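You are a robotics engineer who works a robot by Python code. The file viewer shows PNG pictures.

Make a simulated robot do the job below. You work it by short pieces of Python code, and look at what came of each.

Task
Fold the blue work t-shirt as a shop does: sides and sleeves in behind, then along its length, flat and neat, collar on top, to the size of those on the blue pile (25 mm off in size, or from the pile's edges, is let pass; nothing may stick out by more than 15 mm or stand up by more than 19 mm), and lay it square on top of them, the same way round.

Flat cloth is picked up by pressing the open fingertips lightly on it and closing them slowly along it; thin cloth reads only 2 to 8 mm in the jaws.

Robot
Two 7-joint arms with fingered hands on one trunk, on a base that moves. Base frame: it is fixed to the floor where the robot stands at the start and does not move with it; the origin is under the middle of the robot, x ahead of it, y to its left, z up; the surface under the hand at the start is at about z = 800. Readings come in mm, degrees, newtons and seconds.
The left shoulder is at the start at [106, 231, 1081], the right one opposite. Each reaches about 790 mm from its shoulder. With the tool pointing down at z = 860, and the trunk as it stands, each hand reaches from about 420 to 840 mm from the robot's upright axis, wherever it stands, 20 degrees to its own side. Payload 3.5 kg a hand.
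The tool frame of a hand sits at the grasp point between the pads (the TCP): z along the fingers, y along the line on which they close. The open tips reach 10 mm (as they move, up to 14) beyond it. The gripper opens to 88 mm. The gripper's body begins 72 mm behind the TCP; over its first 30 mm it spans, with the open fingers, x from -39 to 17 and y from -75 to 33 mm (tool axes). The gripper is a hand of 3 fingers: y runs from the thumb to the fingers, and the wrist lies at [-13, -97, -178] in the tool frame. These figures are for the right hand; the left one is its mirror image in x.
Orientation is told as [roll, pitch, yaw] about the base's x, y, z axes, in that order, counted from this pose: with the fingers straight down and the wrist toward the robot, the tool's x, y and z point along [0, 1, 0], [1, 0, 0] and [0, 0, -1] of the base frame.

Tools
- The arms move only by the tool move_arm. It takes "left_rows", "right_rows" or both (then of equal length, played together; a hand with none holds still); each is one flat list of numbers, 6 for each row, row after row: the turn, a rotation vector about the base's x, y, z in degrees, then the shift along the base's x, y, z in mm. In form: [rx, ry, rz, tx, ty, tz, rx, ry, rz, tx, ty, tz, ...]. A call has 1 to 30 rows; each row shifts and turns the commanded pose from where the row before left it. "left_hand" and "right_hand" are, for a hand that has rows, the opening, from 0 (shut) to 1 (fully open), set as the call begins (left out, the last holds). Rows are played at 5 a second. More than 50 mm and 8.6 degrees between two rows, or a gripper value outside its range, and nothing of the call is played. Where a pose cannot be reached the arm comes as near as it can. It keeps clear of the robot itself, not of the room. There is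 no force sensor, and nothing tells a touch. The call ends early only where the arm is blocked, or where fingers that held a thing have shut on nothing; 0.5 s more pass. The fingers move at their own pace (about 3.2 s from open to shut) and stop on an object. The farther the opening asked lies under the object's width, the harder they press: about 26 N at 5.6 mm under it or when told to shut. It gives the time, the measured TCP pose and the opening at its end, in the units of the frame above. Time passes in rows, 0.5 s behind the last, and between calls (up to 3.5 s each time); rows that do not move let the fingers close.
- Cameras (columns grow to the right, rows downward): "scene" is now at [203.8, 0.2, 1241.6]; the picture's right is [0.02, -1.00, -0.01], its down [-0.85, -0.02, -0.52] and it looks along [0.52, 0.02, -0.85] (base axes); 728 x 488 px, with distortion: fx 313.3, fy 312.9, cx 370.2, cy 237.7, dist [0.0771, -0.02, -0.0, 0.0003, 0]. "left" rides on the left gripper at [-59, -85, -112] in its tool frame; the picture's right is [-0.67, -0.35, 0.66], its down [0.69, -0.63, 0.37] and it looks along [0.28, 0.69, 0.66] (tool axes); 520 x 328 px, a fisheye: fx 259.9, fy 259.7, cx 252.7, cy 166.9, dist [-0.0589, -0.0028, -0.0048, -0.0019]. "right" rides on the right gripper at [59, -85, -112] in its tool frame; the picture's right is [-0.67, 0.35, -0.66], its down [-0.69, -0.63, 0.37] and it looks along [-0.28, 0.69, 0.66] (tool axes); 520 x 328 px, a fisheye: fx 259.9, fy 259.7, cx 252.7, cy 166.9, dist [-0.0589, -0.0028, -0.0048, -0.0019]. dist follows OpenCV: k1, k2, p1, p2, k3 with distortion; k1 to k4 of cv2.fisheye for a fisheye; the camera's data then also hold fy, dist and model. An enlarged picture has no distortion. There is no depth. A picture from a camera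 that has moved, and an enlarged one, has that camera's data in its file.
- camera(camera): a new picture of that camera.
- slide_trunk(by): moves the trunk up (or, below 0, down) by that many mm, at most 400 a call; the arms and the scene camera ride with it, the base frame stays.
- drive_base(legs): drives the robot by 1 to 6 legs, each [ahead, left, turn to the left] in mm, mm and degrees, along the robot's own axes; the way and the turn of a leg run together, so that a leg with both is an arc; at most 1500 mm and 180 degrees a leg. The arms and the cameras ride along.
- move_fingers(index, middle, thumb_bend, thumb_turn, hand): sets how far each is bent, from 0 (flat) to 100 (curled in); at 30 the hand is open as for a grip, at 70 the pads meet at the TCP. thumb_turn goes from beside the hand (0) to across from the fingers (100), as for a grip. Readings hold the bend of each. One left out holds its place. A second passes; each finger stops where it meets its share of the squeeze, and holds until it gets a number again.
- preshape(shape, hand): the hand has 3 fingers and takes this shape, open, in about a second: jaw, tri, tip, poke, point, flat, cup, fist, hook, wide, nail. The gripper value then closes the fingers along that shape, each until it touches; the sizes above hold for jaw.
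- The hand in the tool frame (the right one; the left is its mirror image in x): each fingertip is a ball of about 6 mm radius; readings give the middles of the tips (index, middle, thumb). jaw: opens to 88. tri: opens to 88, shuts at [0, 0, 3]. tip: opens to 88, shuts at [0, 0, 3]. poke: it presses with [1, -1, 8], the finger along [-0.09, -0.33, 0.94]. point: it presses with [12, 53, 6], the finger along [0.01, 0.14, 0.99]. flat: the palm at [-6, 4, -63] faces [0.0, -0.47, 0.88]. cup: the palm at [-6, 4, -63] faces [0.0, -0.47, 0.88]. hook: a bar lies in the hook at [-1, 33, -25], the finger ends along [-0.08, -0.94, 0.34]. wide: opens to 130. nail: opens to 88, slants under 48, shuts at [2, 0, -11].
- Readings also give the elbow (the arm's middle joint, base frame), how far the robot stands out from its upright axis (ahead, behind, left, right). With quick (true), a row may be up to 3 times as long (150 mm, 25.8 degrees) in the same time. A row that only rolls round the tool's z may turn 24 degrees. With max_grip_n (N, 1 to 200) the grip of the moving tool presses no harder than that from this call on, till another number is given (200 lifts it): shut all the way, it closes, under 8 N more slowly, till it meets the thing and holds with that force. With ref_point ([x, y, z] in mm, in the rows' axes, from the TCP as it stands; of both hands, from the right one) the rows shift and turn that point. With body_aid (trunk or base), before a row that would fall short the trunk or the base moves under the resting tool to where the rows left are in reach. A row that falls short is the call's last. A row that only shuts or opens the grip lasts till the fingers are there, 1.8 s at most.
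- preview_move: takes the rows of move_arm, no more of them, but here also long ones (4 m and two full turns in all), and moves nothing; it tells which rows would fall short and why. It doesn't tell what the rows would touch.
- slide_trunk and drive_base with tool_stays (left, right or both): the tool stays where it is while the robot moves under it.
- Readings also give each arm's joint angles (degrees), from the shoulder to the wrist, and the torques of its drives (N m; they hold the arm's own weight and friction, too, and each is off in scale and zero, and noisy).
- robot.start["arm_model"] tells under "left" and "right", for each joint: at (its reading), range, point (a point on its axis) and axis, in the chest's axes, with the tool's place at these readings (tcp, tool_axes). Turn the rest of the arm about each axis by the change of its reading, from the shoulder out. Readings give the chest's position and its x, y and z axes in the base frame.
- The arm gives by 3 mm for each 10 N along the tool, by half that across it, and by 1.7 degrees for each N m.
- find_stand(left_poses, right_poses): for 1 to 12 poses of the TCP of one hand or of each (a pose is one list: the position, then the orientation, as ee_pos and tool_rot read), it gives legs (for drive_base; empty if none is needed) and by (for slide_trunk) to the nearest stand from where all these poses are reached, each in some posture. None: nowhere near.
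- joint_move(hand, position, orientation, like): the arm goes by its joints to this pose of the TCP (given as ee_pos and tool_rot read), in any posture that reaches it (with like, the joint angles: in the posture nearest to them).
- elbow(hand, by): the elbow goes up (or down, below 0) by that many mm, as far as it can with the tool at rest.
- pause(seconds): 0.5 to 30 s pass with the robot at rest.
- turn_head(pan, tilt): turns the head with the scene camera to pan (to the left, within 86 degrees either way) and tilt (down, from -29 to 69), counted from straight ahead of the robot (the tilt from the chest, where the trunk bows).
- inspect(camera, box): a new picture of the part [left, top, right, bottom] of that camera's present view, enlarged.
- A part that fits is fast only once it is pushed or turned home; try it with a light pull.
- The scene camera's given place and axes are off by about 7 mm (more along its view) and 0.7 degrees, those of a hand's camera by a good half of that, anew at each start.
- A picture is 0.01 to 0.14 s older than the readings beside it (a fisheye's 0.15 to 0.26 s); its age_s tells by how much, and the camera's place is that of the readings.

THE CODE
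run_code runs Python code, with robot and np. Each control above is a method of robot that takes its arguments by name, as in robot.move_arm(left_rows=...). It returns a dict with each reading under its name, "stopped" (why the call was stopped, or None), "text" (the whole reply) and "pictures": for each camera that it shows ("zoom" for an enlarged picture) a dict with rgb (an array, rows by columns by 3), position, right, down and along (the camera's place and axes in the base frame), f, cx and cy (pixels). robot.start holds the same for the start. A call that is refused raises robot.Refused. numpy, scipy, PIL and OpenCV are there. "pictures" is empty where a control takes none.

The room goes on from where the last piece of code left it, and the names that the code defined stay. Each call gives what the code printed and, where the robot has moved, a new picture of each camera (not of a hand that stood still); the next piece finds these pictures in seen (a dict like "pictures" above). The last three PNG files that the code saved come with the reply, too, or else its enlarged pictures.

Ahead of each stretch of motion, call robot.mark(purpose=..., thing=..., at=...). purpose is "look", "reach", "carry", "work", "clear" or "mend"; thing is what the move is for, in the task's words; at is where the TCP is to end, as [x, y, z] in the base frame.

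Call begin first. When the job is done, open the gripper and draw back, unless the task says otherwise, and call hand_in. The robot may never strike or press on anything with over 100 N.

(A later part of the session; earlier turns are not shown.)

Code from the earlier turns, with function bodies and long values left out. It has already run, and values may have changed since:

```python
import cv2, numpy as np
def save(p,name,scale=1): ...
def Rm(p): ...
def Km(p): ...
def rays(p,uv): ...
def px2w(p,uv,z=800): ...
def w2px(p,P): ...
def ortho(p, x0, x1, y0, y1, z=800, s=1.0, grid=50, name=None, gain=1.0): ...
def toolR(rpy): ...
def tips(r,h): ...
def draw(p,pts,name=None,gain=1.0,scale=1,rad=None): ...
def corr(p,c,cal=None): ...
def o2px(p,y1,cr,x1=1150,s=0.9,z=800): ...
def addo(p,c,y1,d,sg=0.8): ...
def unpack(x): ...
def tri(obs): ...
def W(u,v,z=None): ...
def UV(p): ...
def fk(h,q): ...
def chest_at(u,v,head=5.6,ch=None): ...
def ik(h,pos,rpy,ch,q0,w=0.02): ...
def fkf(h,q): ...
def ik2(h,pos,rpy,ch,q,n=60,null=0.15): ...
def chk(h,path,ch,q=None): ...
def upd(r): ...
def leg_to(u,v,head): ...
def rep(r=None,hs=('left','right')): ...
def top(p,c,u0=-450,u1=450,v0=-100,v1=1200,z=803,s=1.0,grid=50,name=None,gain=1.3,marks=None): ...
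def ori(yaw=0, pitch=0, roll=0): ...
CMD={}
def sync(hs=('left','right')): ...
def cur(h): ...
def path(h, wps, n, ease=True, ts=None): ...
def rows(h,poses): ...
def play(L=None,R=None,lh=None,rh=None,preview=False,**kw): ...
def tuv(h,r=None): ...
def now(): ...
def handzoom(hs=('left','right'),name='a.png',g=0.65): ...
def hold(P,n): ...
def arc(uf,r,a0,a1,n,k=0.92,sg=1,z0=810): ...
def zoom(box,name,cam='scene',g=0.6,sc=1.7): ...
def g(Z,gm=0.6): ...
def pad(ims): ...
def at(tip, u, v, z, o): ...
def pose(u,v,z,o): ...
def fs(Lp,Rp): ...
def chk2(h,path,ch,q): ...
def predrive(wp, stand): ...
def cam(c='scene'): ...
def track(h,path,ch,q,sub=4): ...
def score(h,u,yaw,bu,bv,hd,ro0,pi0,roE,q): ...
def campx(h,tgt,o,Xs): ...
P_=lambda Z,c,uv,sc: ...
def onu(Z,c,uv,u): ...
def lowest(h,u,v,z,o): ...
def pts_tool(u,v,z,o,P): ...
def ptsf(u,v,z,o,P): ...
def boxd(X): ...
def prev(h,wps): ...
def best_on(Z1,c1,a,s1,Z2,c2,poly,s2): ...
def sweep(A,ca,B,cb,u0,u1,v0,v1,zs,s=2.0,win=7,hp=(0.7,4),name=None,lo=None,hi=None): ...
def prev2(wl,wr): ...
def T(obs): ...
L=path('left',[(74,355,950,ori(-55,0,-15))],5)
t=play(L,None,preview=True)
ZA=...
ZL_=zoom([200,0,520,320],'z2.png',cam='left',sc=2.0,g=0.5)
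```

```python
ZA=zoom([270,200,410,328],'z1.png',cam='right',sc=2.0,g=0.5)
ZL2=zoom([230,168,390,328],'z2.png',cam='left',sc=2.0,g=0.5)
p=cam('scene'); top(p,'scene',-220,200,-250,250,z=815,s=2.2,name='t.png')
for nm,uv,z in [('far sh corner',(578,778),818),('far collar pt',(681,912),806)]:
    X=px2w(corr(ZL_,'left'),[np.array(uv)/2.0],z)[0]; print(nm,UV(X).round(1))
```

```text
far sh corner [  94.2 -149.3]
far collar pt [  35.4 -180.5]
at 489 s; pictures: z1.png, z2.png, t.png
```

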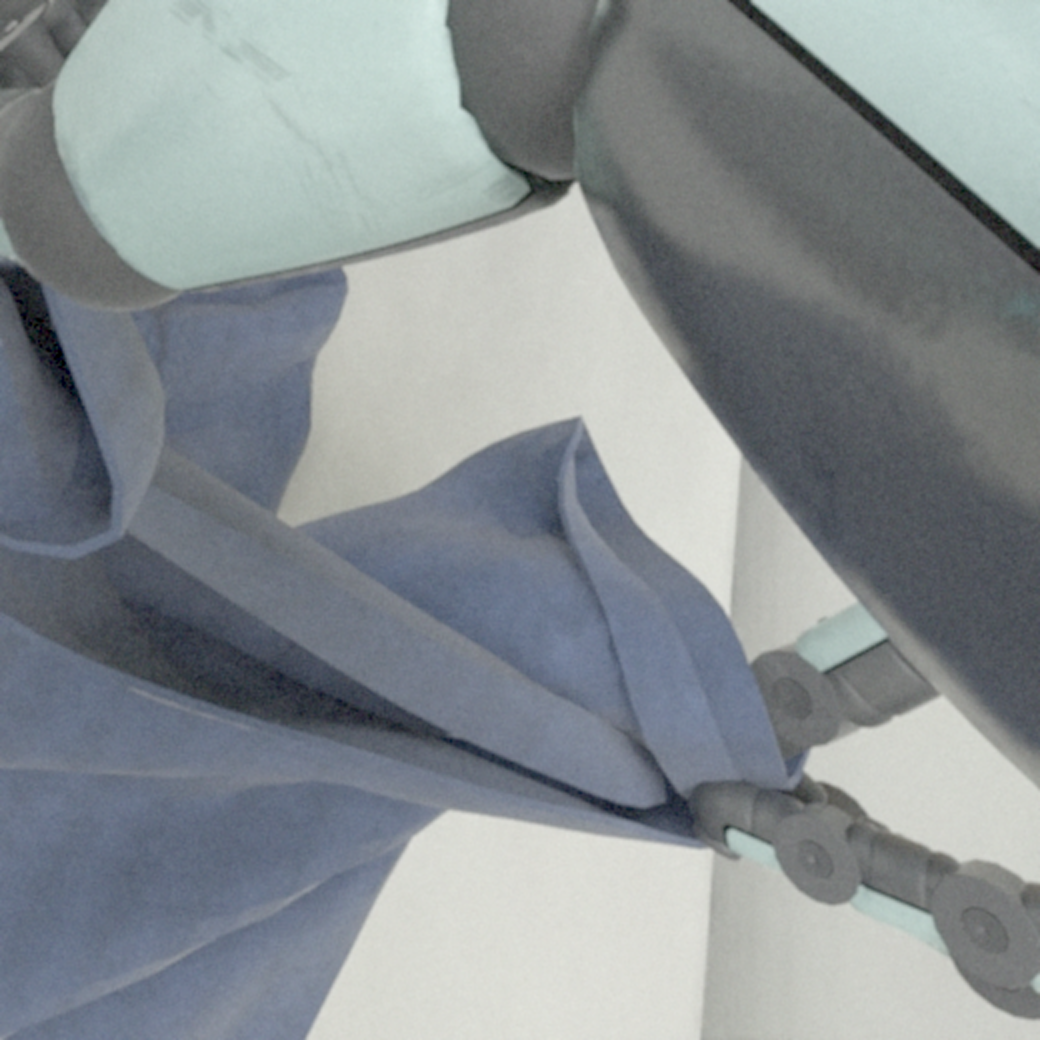

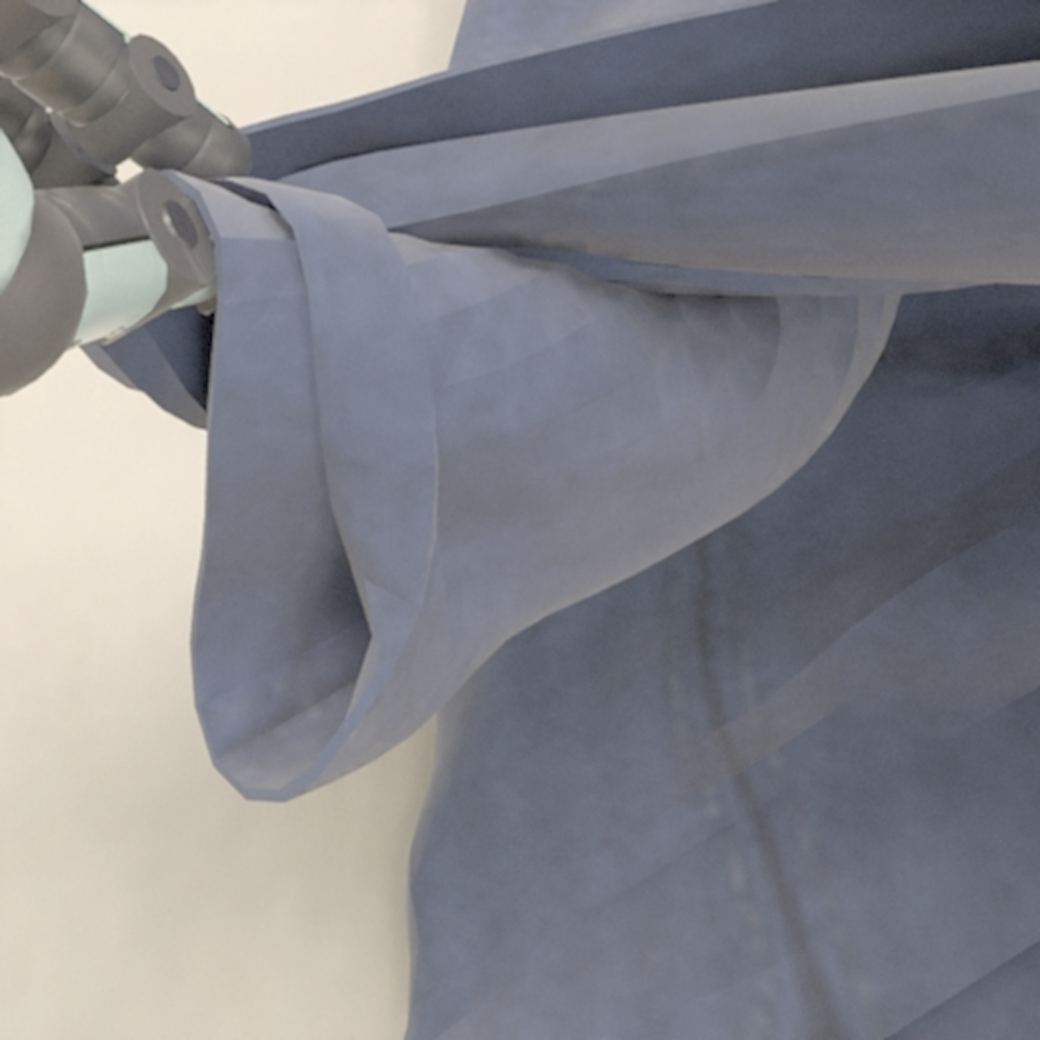

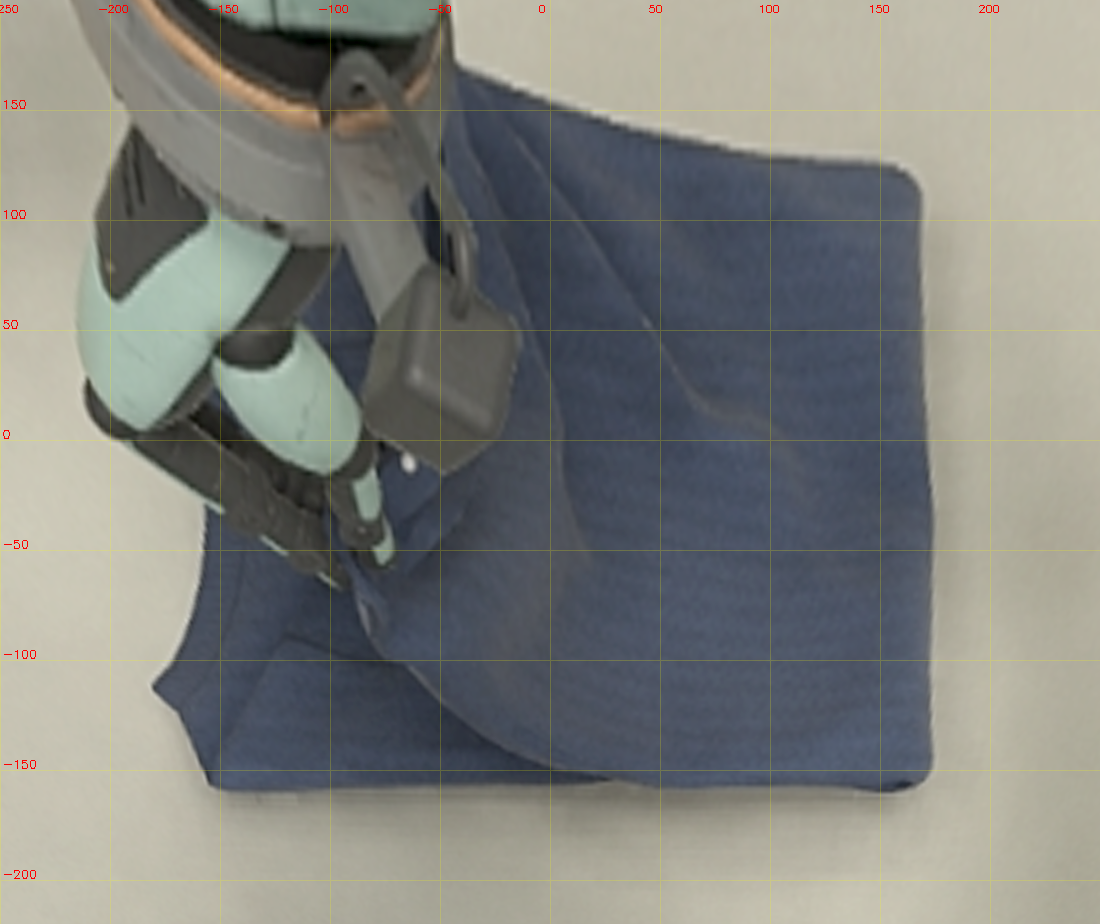

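```python
T([P_(ZL2,'left',(265,798),2.0),P_(ZA,'right',(580,418),2.0)])
WL=[(58,-85,920,ori(-58,3,-12)),(56,-104,890,ori(-60,6,-12))]; WR=[(-146,-85,920,ori(85,0,-14)),(-146,-104,890,ori(85,0,-16))]
L=path('left',WL,6); R=path('right',WR,6)
robot.mark(purpose='work',thing='blue work t-shirt: lay the hem on the shoulders',at=W(-32,-120,838).tolist())
r=play(L,R)
ZA=zoom([270,200,410,328],'z1.png',cam='right',sc=2.0,g=0.5)
ZL2=zoom([230,128,430,328],'z2.png',cam='left',sc=2.0,g=0.5)
```

```text
[  66.5 -105.6] 917.7 [1.0, 1.0]
t 491.1 stopped None base [-563.4   48.4] 5.1 chest 1064.9
  left [  55.8 -105.9] 889.4 [-11.4, -7.6, -54.4] w 0.0 q [75.1, 56.8, -47.1, 79.0, 127.7, -73.7, -7.0] tq [13.51, 6.5, 6.77, 1.05, 0.38, 0.4, 0.15]
  right [-145.9 -105.4] 889.8 [-1.3, 16.1, 90.6] w 0.0 q [116.2, 19.5, -83.7, 89.2, 116.7, -70.0, 27.4] tq [13.33, 7.0, 4.36, -0.79, -0.01, 0.25, 0.02]
   left meas-cmd [-0.4  1.8 -0.6] tips [[-6.3, 1.6, 2.5], [9.5, -2.6, 2.4], [-0.6, -9.5, 1.7]]
   right meas-cmd [-0.   1.4 -0.2] tips [[4.3, 2.2, 3.4], [-11.7, 3.0, 2.2], [-0.4, -9.1, 2.8]]
at 491 s; pictures: scene, right, left, z1.png, z2.png
```

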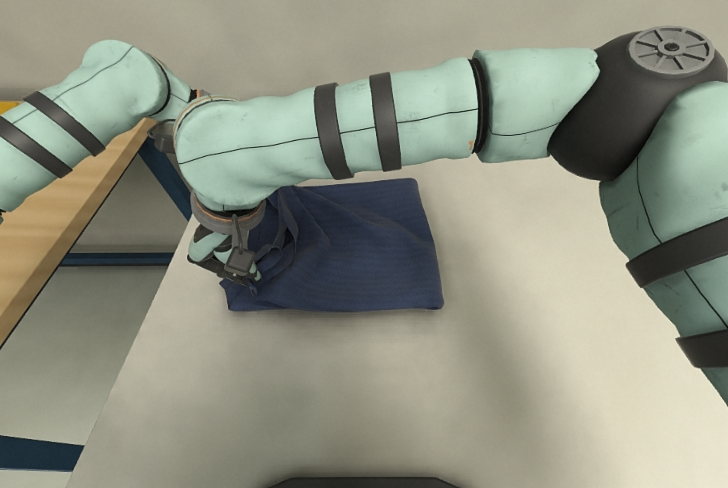

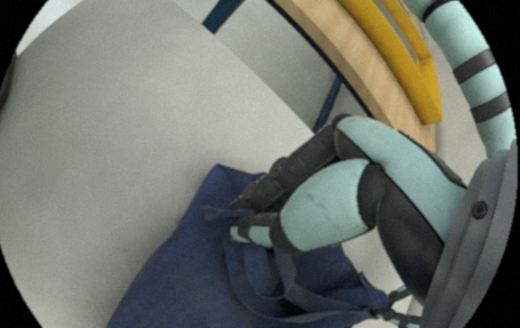

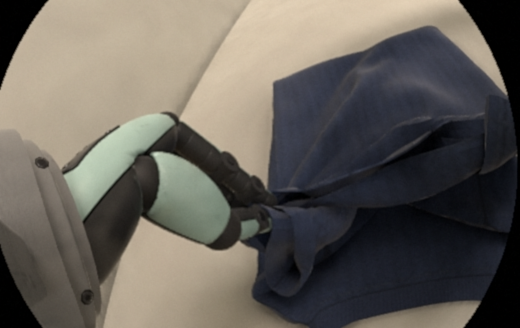

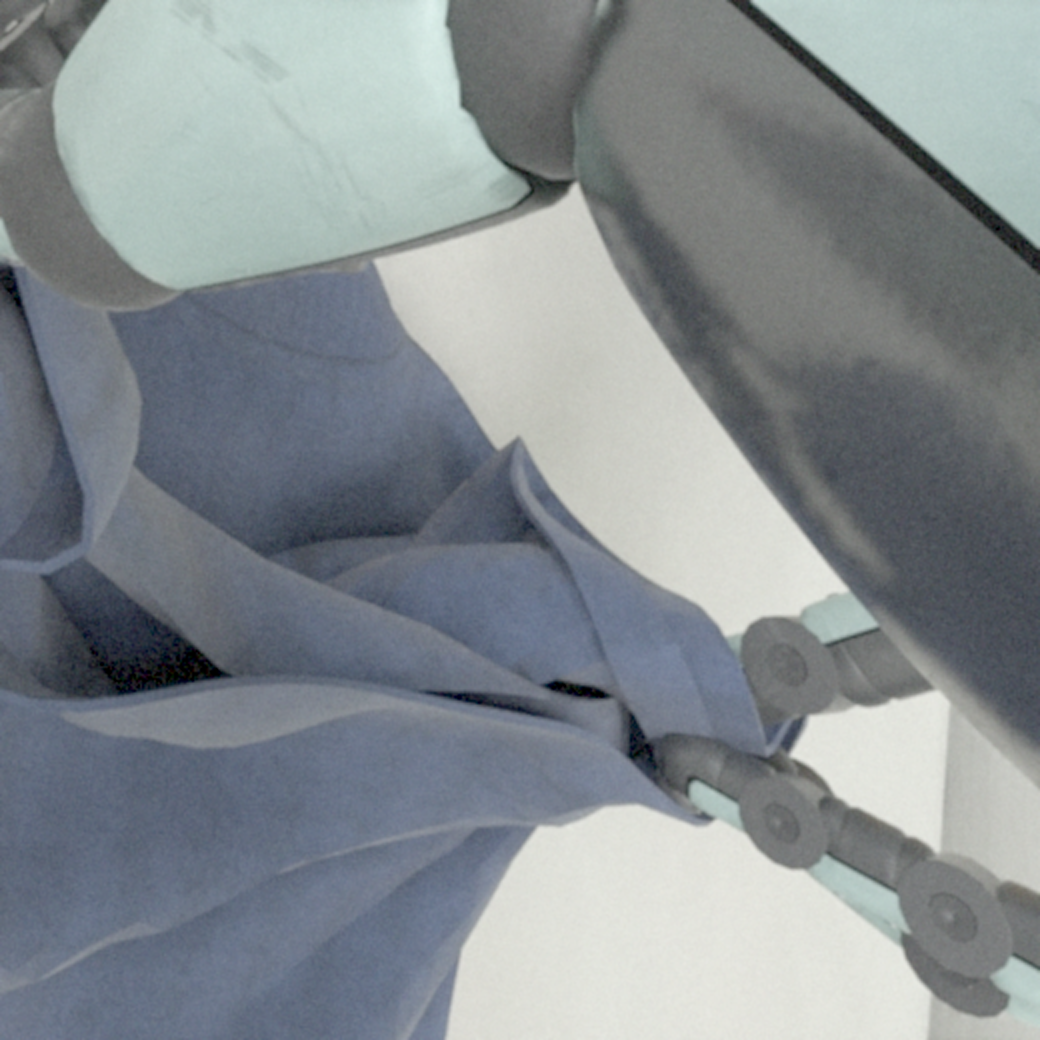

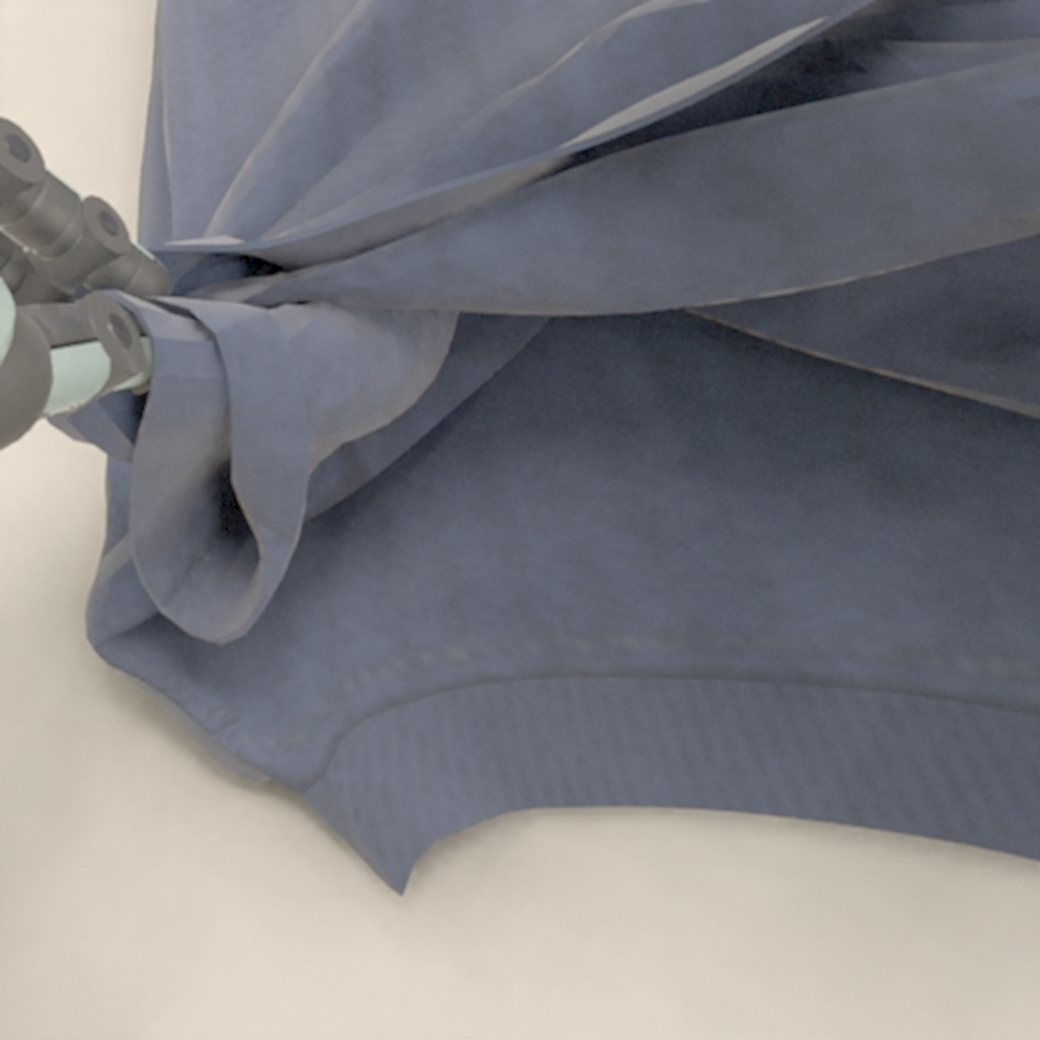

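```python
T([P_(ZL2,'left',(228,640),2.0),P_(ZA,'right',(520,438),2.0)])
p=cam('scene'); top(p,'scene',-220,200,-250,250,z=820,s=2.2,name='t.png')
for nm,uv,z in [('far sh corner',(90,630),818),('far sh corner',(90,630),826),('far collar pt',(402,893),806)]:
    X=px2w(corr(ZL2,'left'),[np.array(uv)/2.0],z)[0]; print(nm,UV(X).round(1))
ZS=zoom([200,165,460,325],'z3.png',sc=2.0)
```

```text
[  52.4 -149.5] 845.8 [0.4, 0.4]
far sh corner [ 101.9 -143.5]
far sh corner [  96.3 -145. ]
far collar pt [  37.1 -179.8]
at 491 s; pictures: t.png, z3.png
```

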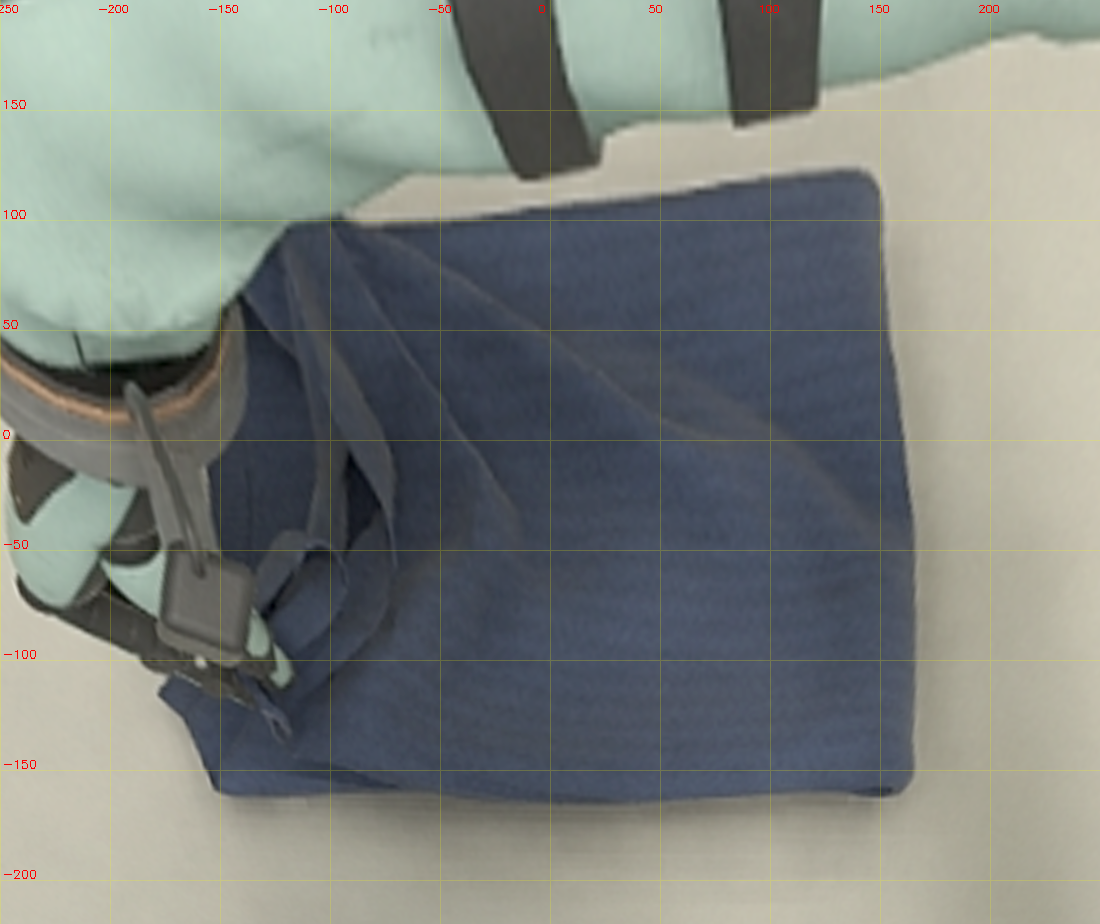

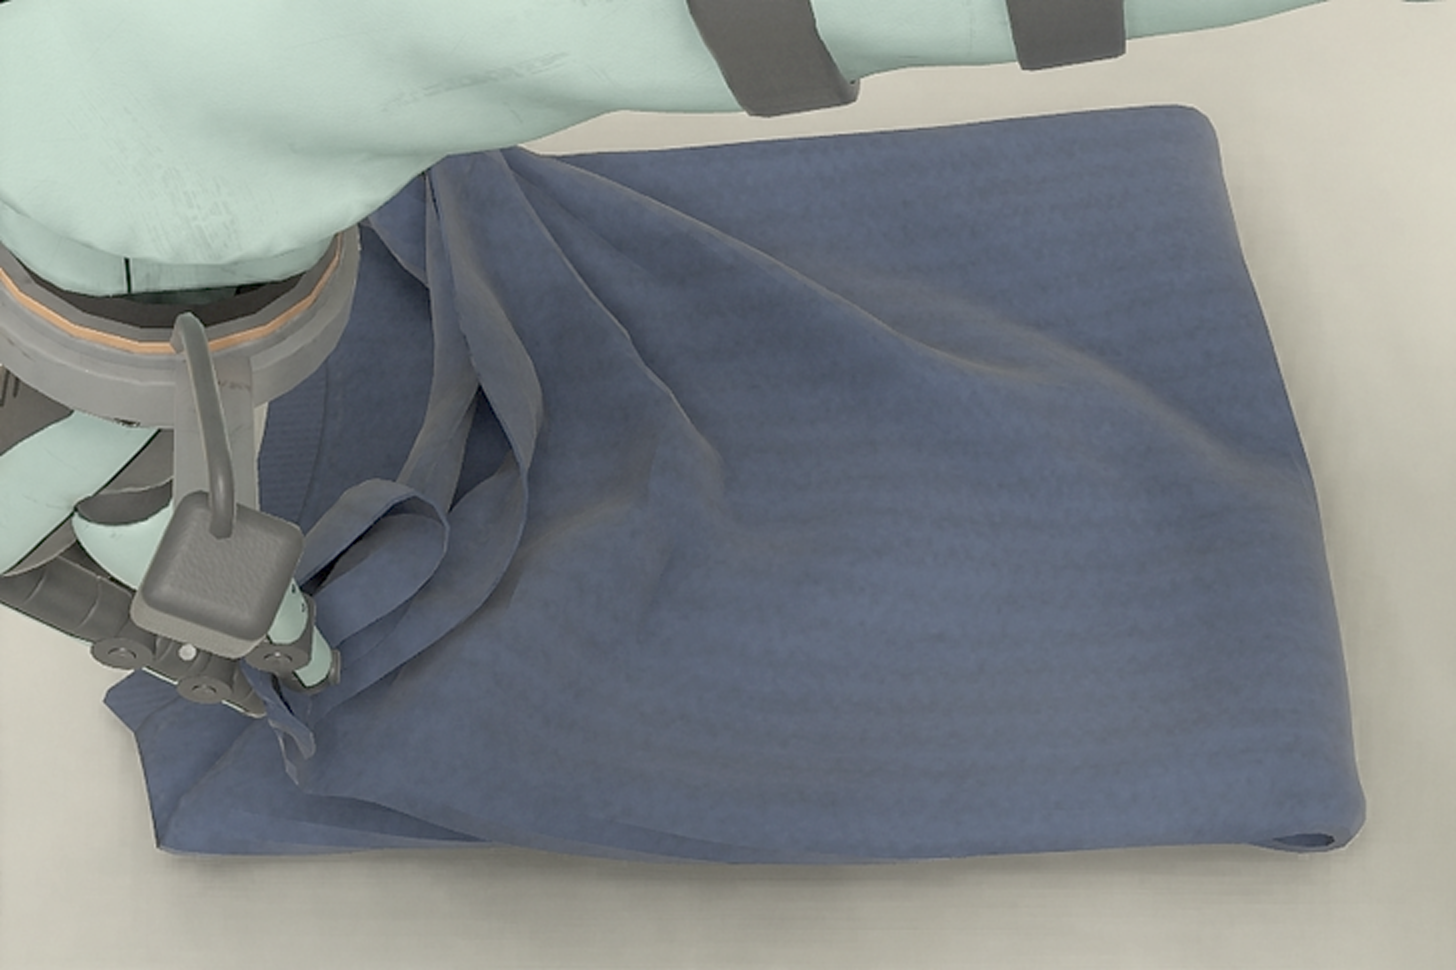

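```python
WL=[(62,-112,865,ori(-66,4,-14)),(85,-116,849,ori(-74,2,-16)),(110,-116,843,ori(-82,0,-18))]
WR=[(-152,-114,865,ori(85,0,-17)),(-167,-120,849,ori(85,0,-18)),(-178,-120,843,ori(85,0,-18))]
ts=[0.35,0.7,1]
L=path('left',WL,8,ts=ts); R=path('right',WR,8,ts=ts)
r=play(L,R)
ZA=zoom([150,128,410,328],'z1.png',cam='right',sc=2.0,g=0.5)
ZL2=zoom([200,40,520,328],'z2.png',cam='left',sc=2.0,g=0.5)
ZS=zoom([180,165,460,335],'z3.png',sc=2.0)
```

```text
t 493.1 stopped None base [-563.4   48.4] 5.1 chest 1064.9
  left [ 109.8 -117.8] 842.1 [-3.0, -17.9, -75.8] w 0.0 q [77.6, 39.4, -38.1, 40.7, 141.2, -93.2, -47.5] tq [16.13, 6.85, 4.91, 1.69, 0.24, 1.1, -0.13]
  right [-176.3 -121.3] 842.3 [-2.0, 17.9, 90.5] w 0.0 q [114.7, 13.5, -87.7, 90.0, 109.5, -66.7, 33.6] tq [11.96, 2.67, 4.67, 0.8, 1.15, 0.89, 0.14]
   left meas-cmd [-0.4  1.8 -0.9] tips [[-5.3, 2.0, 2.1], [10.5, -2.5, 4.6], [-1.2, -8.0, 2.2]]
   right meas-cmd [ 1.6  1.4 -0.7] tips [[4.3, 2.2, 3.4], [-11.7, 3.0, 2.2], [-0.8, -9.5, 3.0]]
at 495 s; pictures: scene, right, left, z1.png, z2.png, z3.png
```

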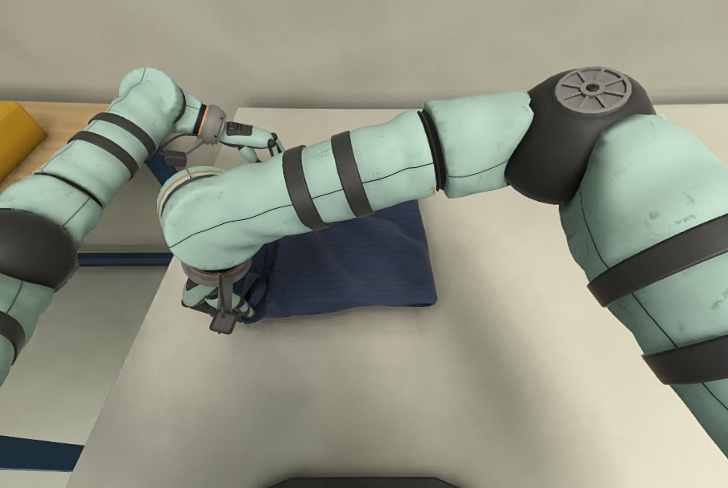

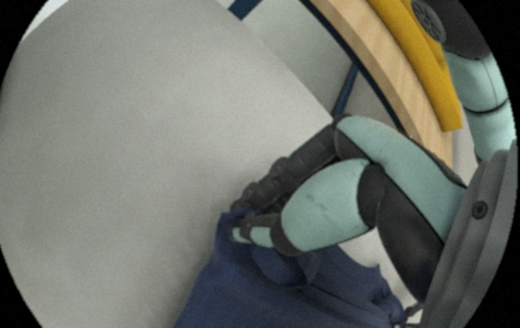

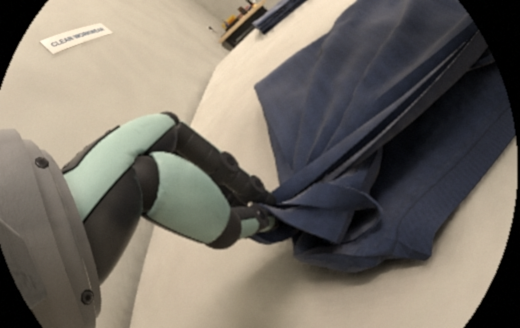

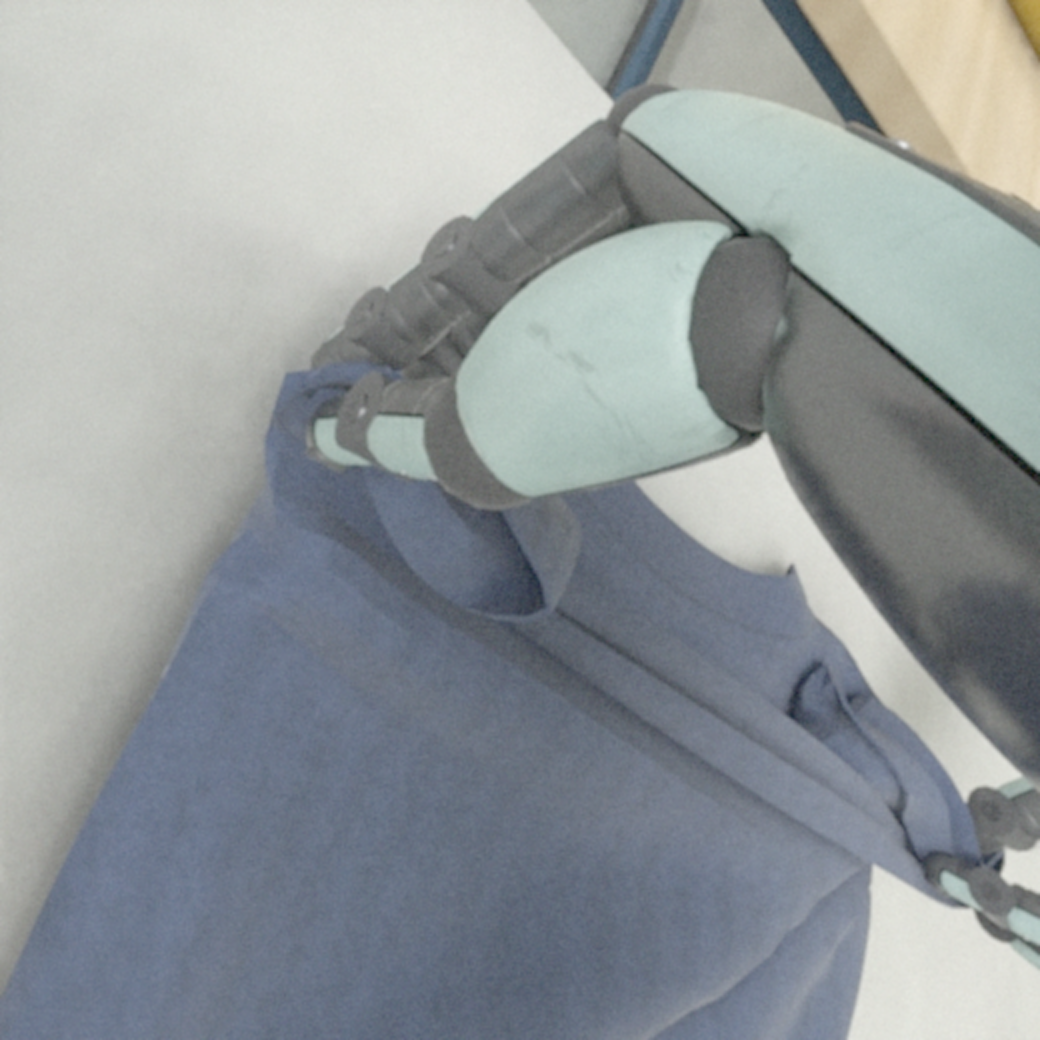

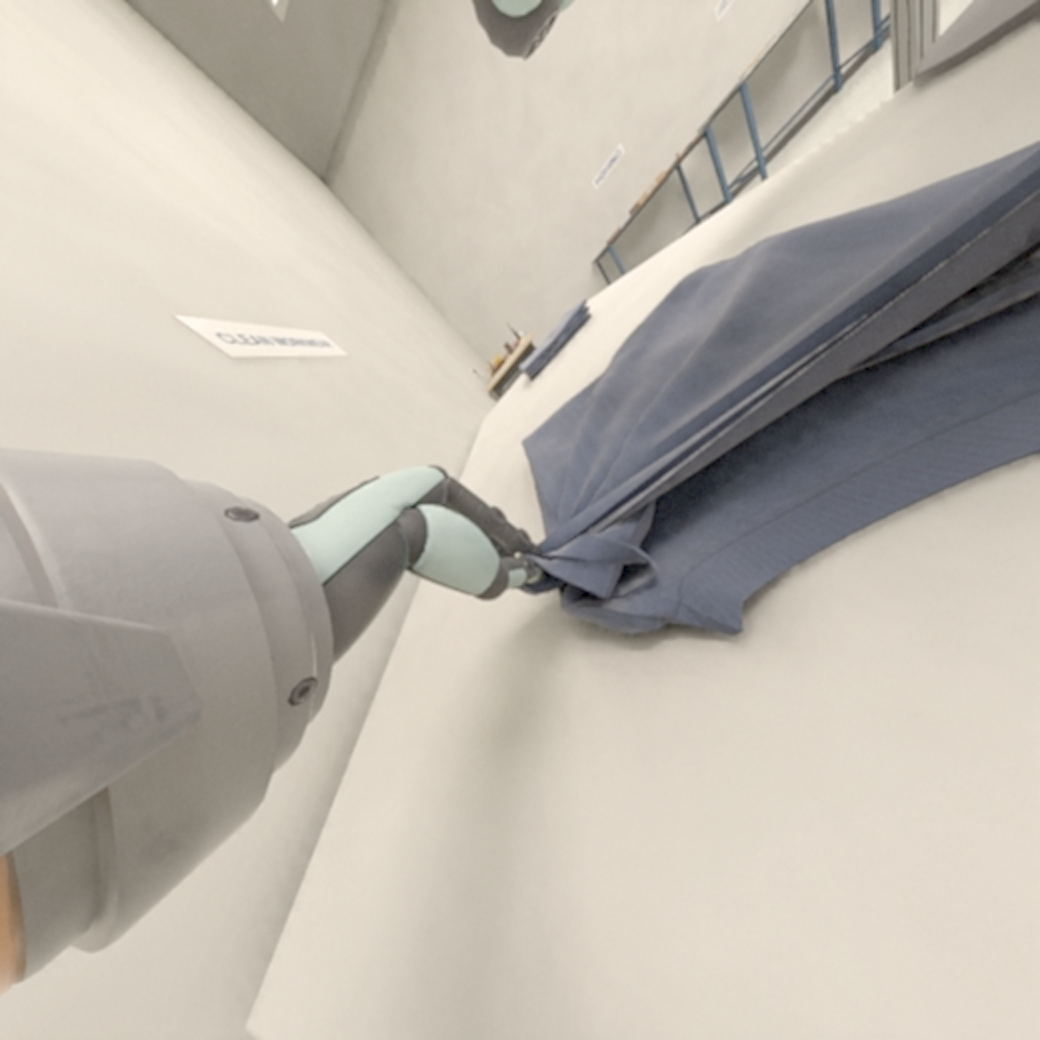

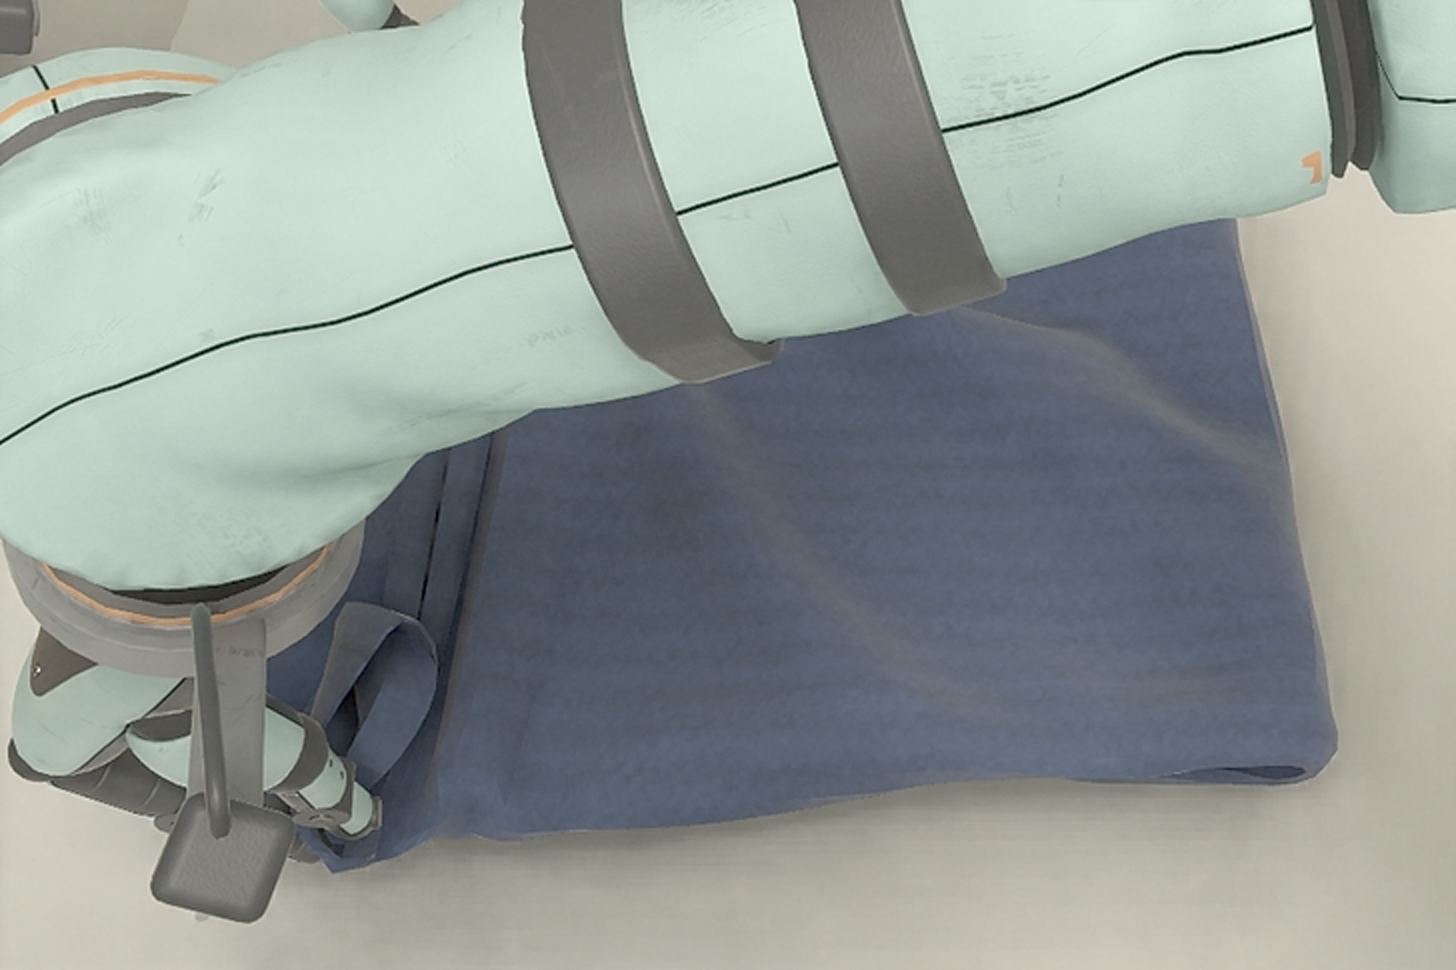

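```python
L=path('left',[(86,-122,834,ori(-85,0,-25))],4); R=path('right',[(-146,-126,832,ori(85,0,-22))],4)
r=play(L,R)
ZA=zoom([150,128,410,328],'z1.png',cam='right',sc=2.0,g=0.5)
ZL2=zoom([200,90,420,310],'z2.png',cam='left',sc=2.0,g=0.5)
```

```text
t 499.9 stopped None base [-563.4   48.4] 5.1 chest 1064.9
  left [  86.  -124.1] 834.0 [-2.3, -24.7, -78.6] w 0.0 q [70.2, 42.0, -33.4, 48.3, 145.7, -93.3, -50.7] tq [14.13, 6.09, 4.54, 2.18, 0.67, 0.15, 0.12]
  right [-146.7 -127.8] 831.8 [-2.1, 22.1, 90.1] w 0.0 q [113.7, 8.9, -87.9, 78.2, 115.3, -72.0, 26.7] tq [13.55, 7.2, 4.09, -0.65, -0.06, 0.12, 0.02]
   left meas-cmd [-0.2  2.1  0. ] tips [[-5.3, 2.0, 2.1], [10.8, -2.3, 2.3], [-0.1, -8.3, 2.3]]
   right meas-cmd [-0.9  1.7 -0.2] tips [[3.8, -0.6, 3.0], [-11.7, 3.0, 2.2], [-2.6, -7.3, 2.8]]
at 501 s; pictures: scene, right, left, z1.png, z2.png
```

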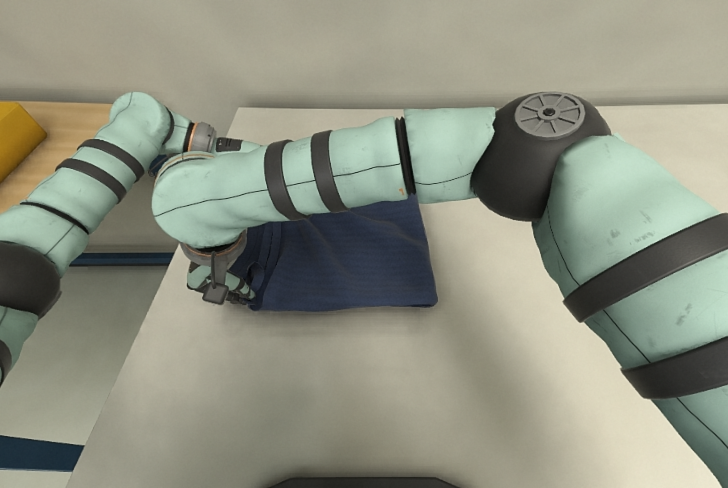

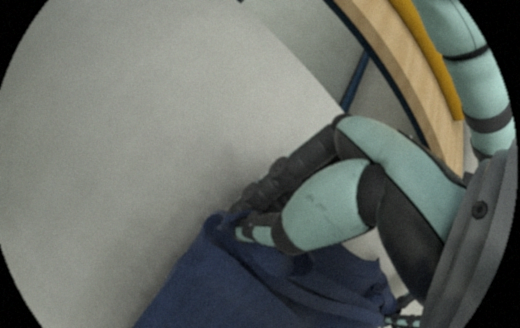

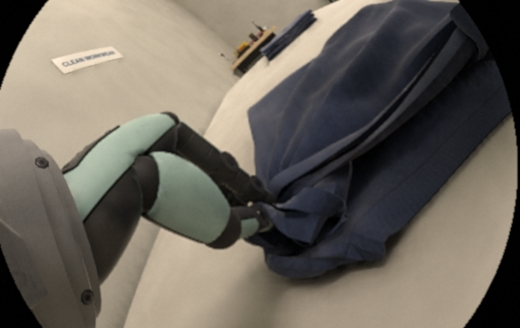

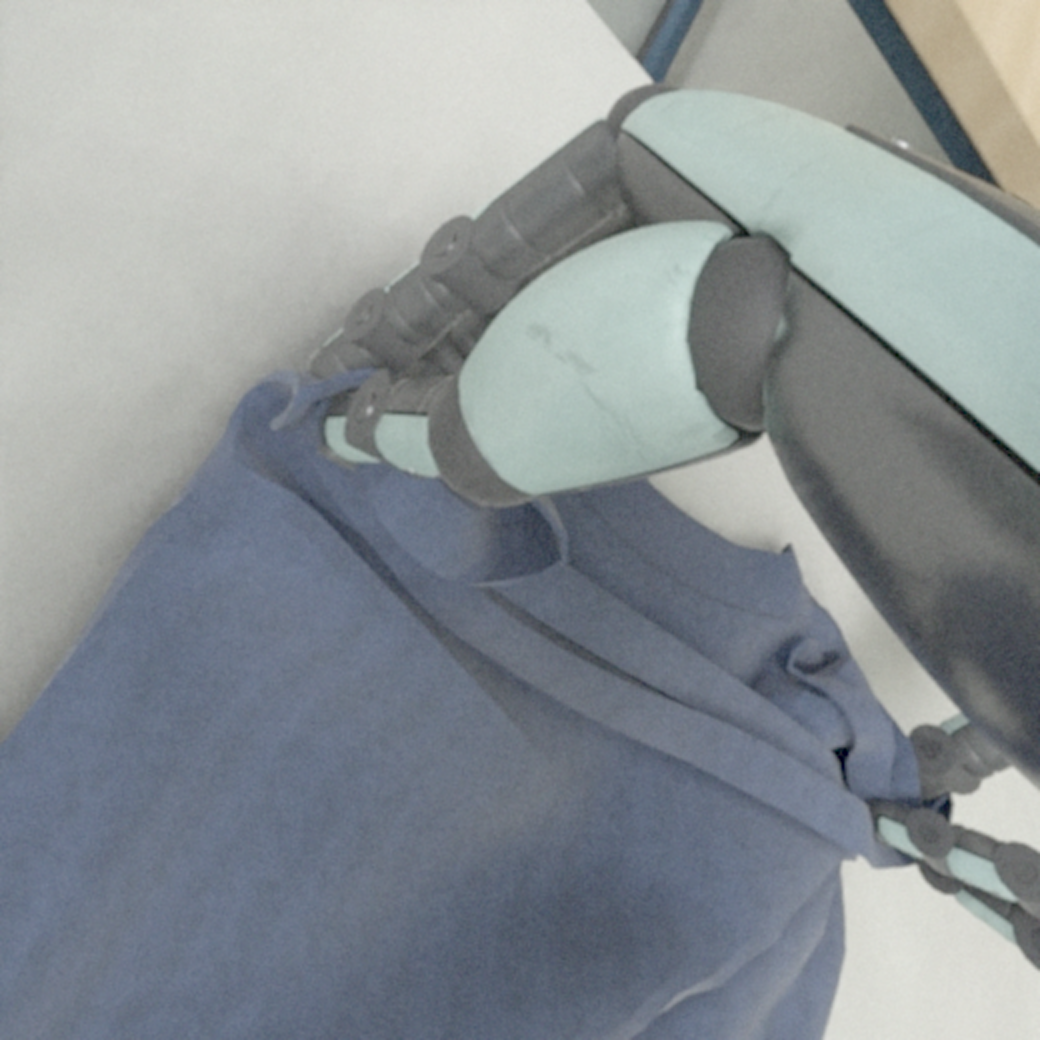

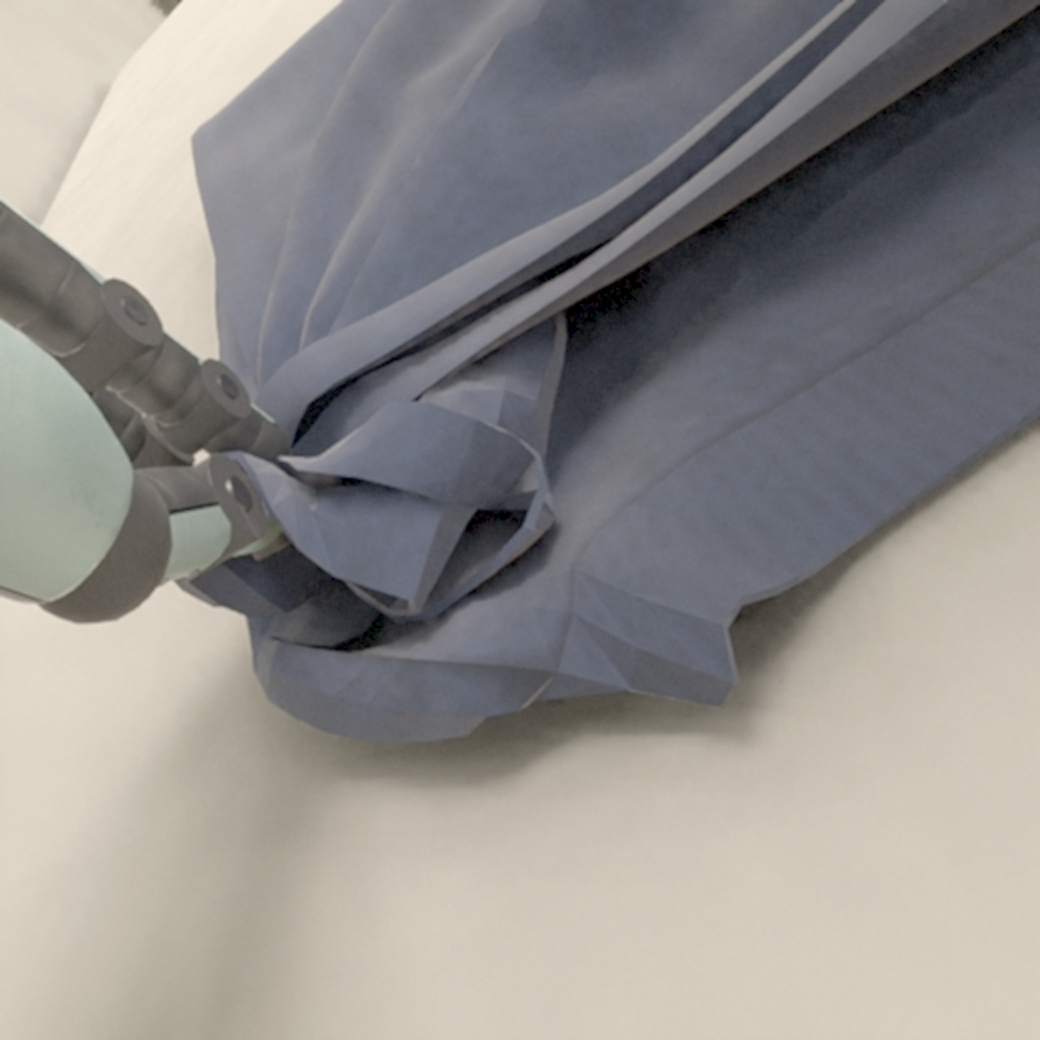

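```python
robot.mark(purpose='clear',thing='hem of the blue work t-shirt',at=W(-32,-175,880).tolist())
L=path('left',[(87,-122,838,None)],3,ease=False)+[]; R=path('right',[(-147,-126,836,None)],3,ease=False)
c0=dict(CMD); CMD['left']=L[-1]; CMD['right']=R[-1]
L+=path('left',[(88,-145,843,None),(92,-185,880,ori(-85,0,-8))],7); R+=path('right',[(-148,-150,841,None),(-160,-185,878,ori(85,0,0))],7)
CMD.update(c0)
t=play(L,R,preview=True)
if 'every row' in t['text']:
    r=play(L,R,lh=0.3,rh=0.3)
    ZA=zoom([60,60,400,328],'z1.png',cam='right',sc=2.0,g=0.5)
    ZL2=zoom([200,40,520,328],'z2.png',cam='left',sc=2.0,g=0.5)
```

```text
left_rows 10 max step 14.3 3.9
right_rows 10 max step 15.6 4.8
every row is in reach
left fingertips at the last pose, as now bent (base frame): [[703.0, 262.0, 877.0], [718.0, 268.0, 876.0], [707.0, 273.0, 877.0]]
right fingertips at the last pose, as now bent (base frame): [[453.0, 240.0, 874.0], [469.0, 243.0, 875.0], [461.0, 233.0, 874.0]]
t 504.1 stopped None base [-563.4   48.4] 5.1 chest 1064.5
  left [  92.4 -187.3] 879.6 [-0.9, -8.1, -79.4] w 27.2 q [77.7, 46.9, -32.9, 48.0, 138.0, -107.1, -38.1] tq [14.16, 6.02, 4.89, 1.89, 0.62, 0.3, 0.09]
  right [-160.3 -186.9] 878.2 [0.0, 0.3, 90.5] w 26.5 q [111.4, 12.5, -81.6, 85.4, 101.1, -53.2, 28.0] tq [12.63, 5.34, 4.49, -0.69, 0.04, 0.26, -0.01]
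   left meas-cmd [ 0.2  2.3 -0.4] tips [[-5.1, 19.1, 3.3], [9.2, 18.5, 4.0], [-0.2, -19.9, 2.6]]
   right meas-cmd [-0.5  1.9  0.2] tips [[4.7, 19.1, 3.3], [-9.3, 19.0, 3.1], [0.0, -19.7, 3.0]]
at 504 s; pictures: scene, right, left, z1.png, z2.png
```

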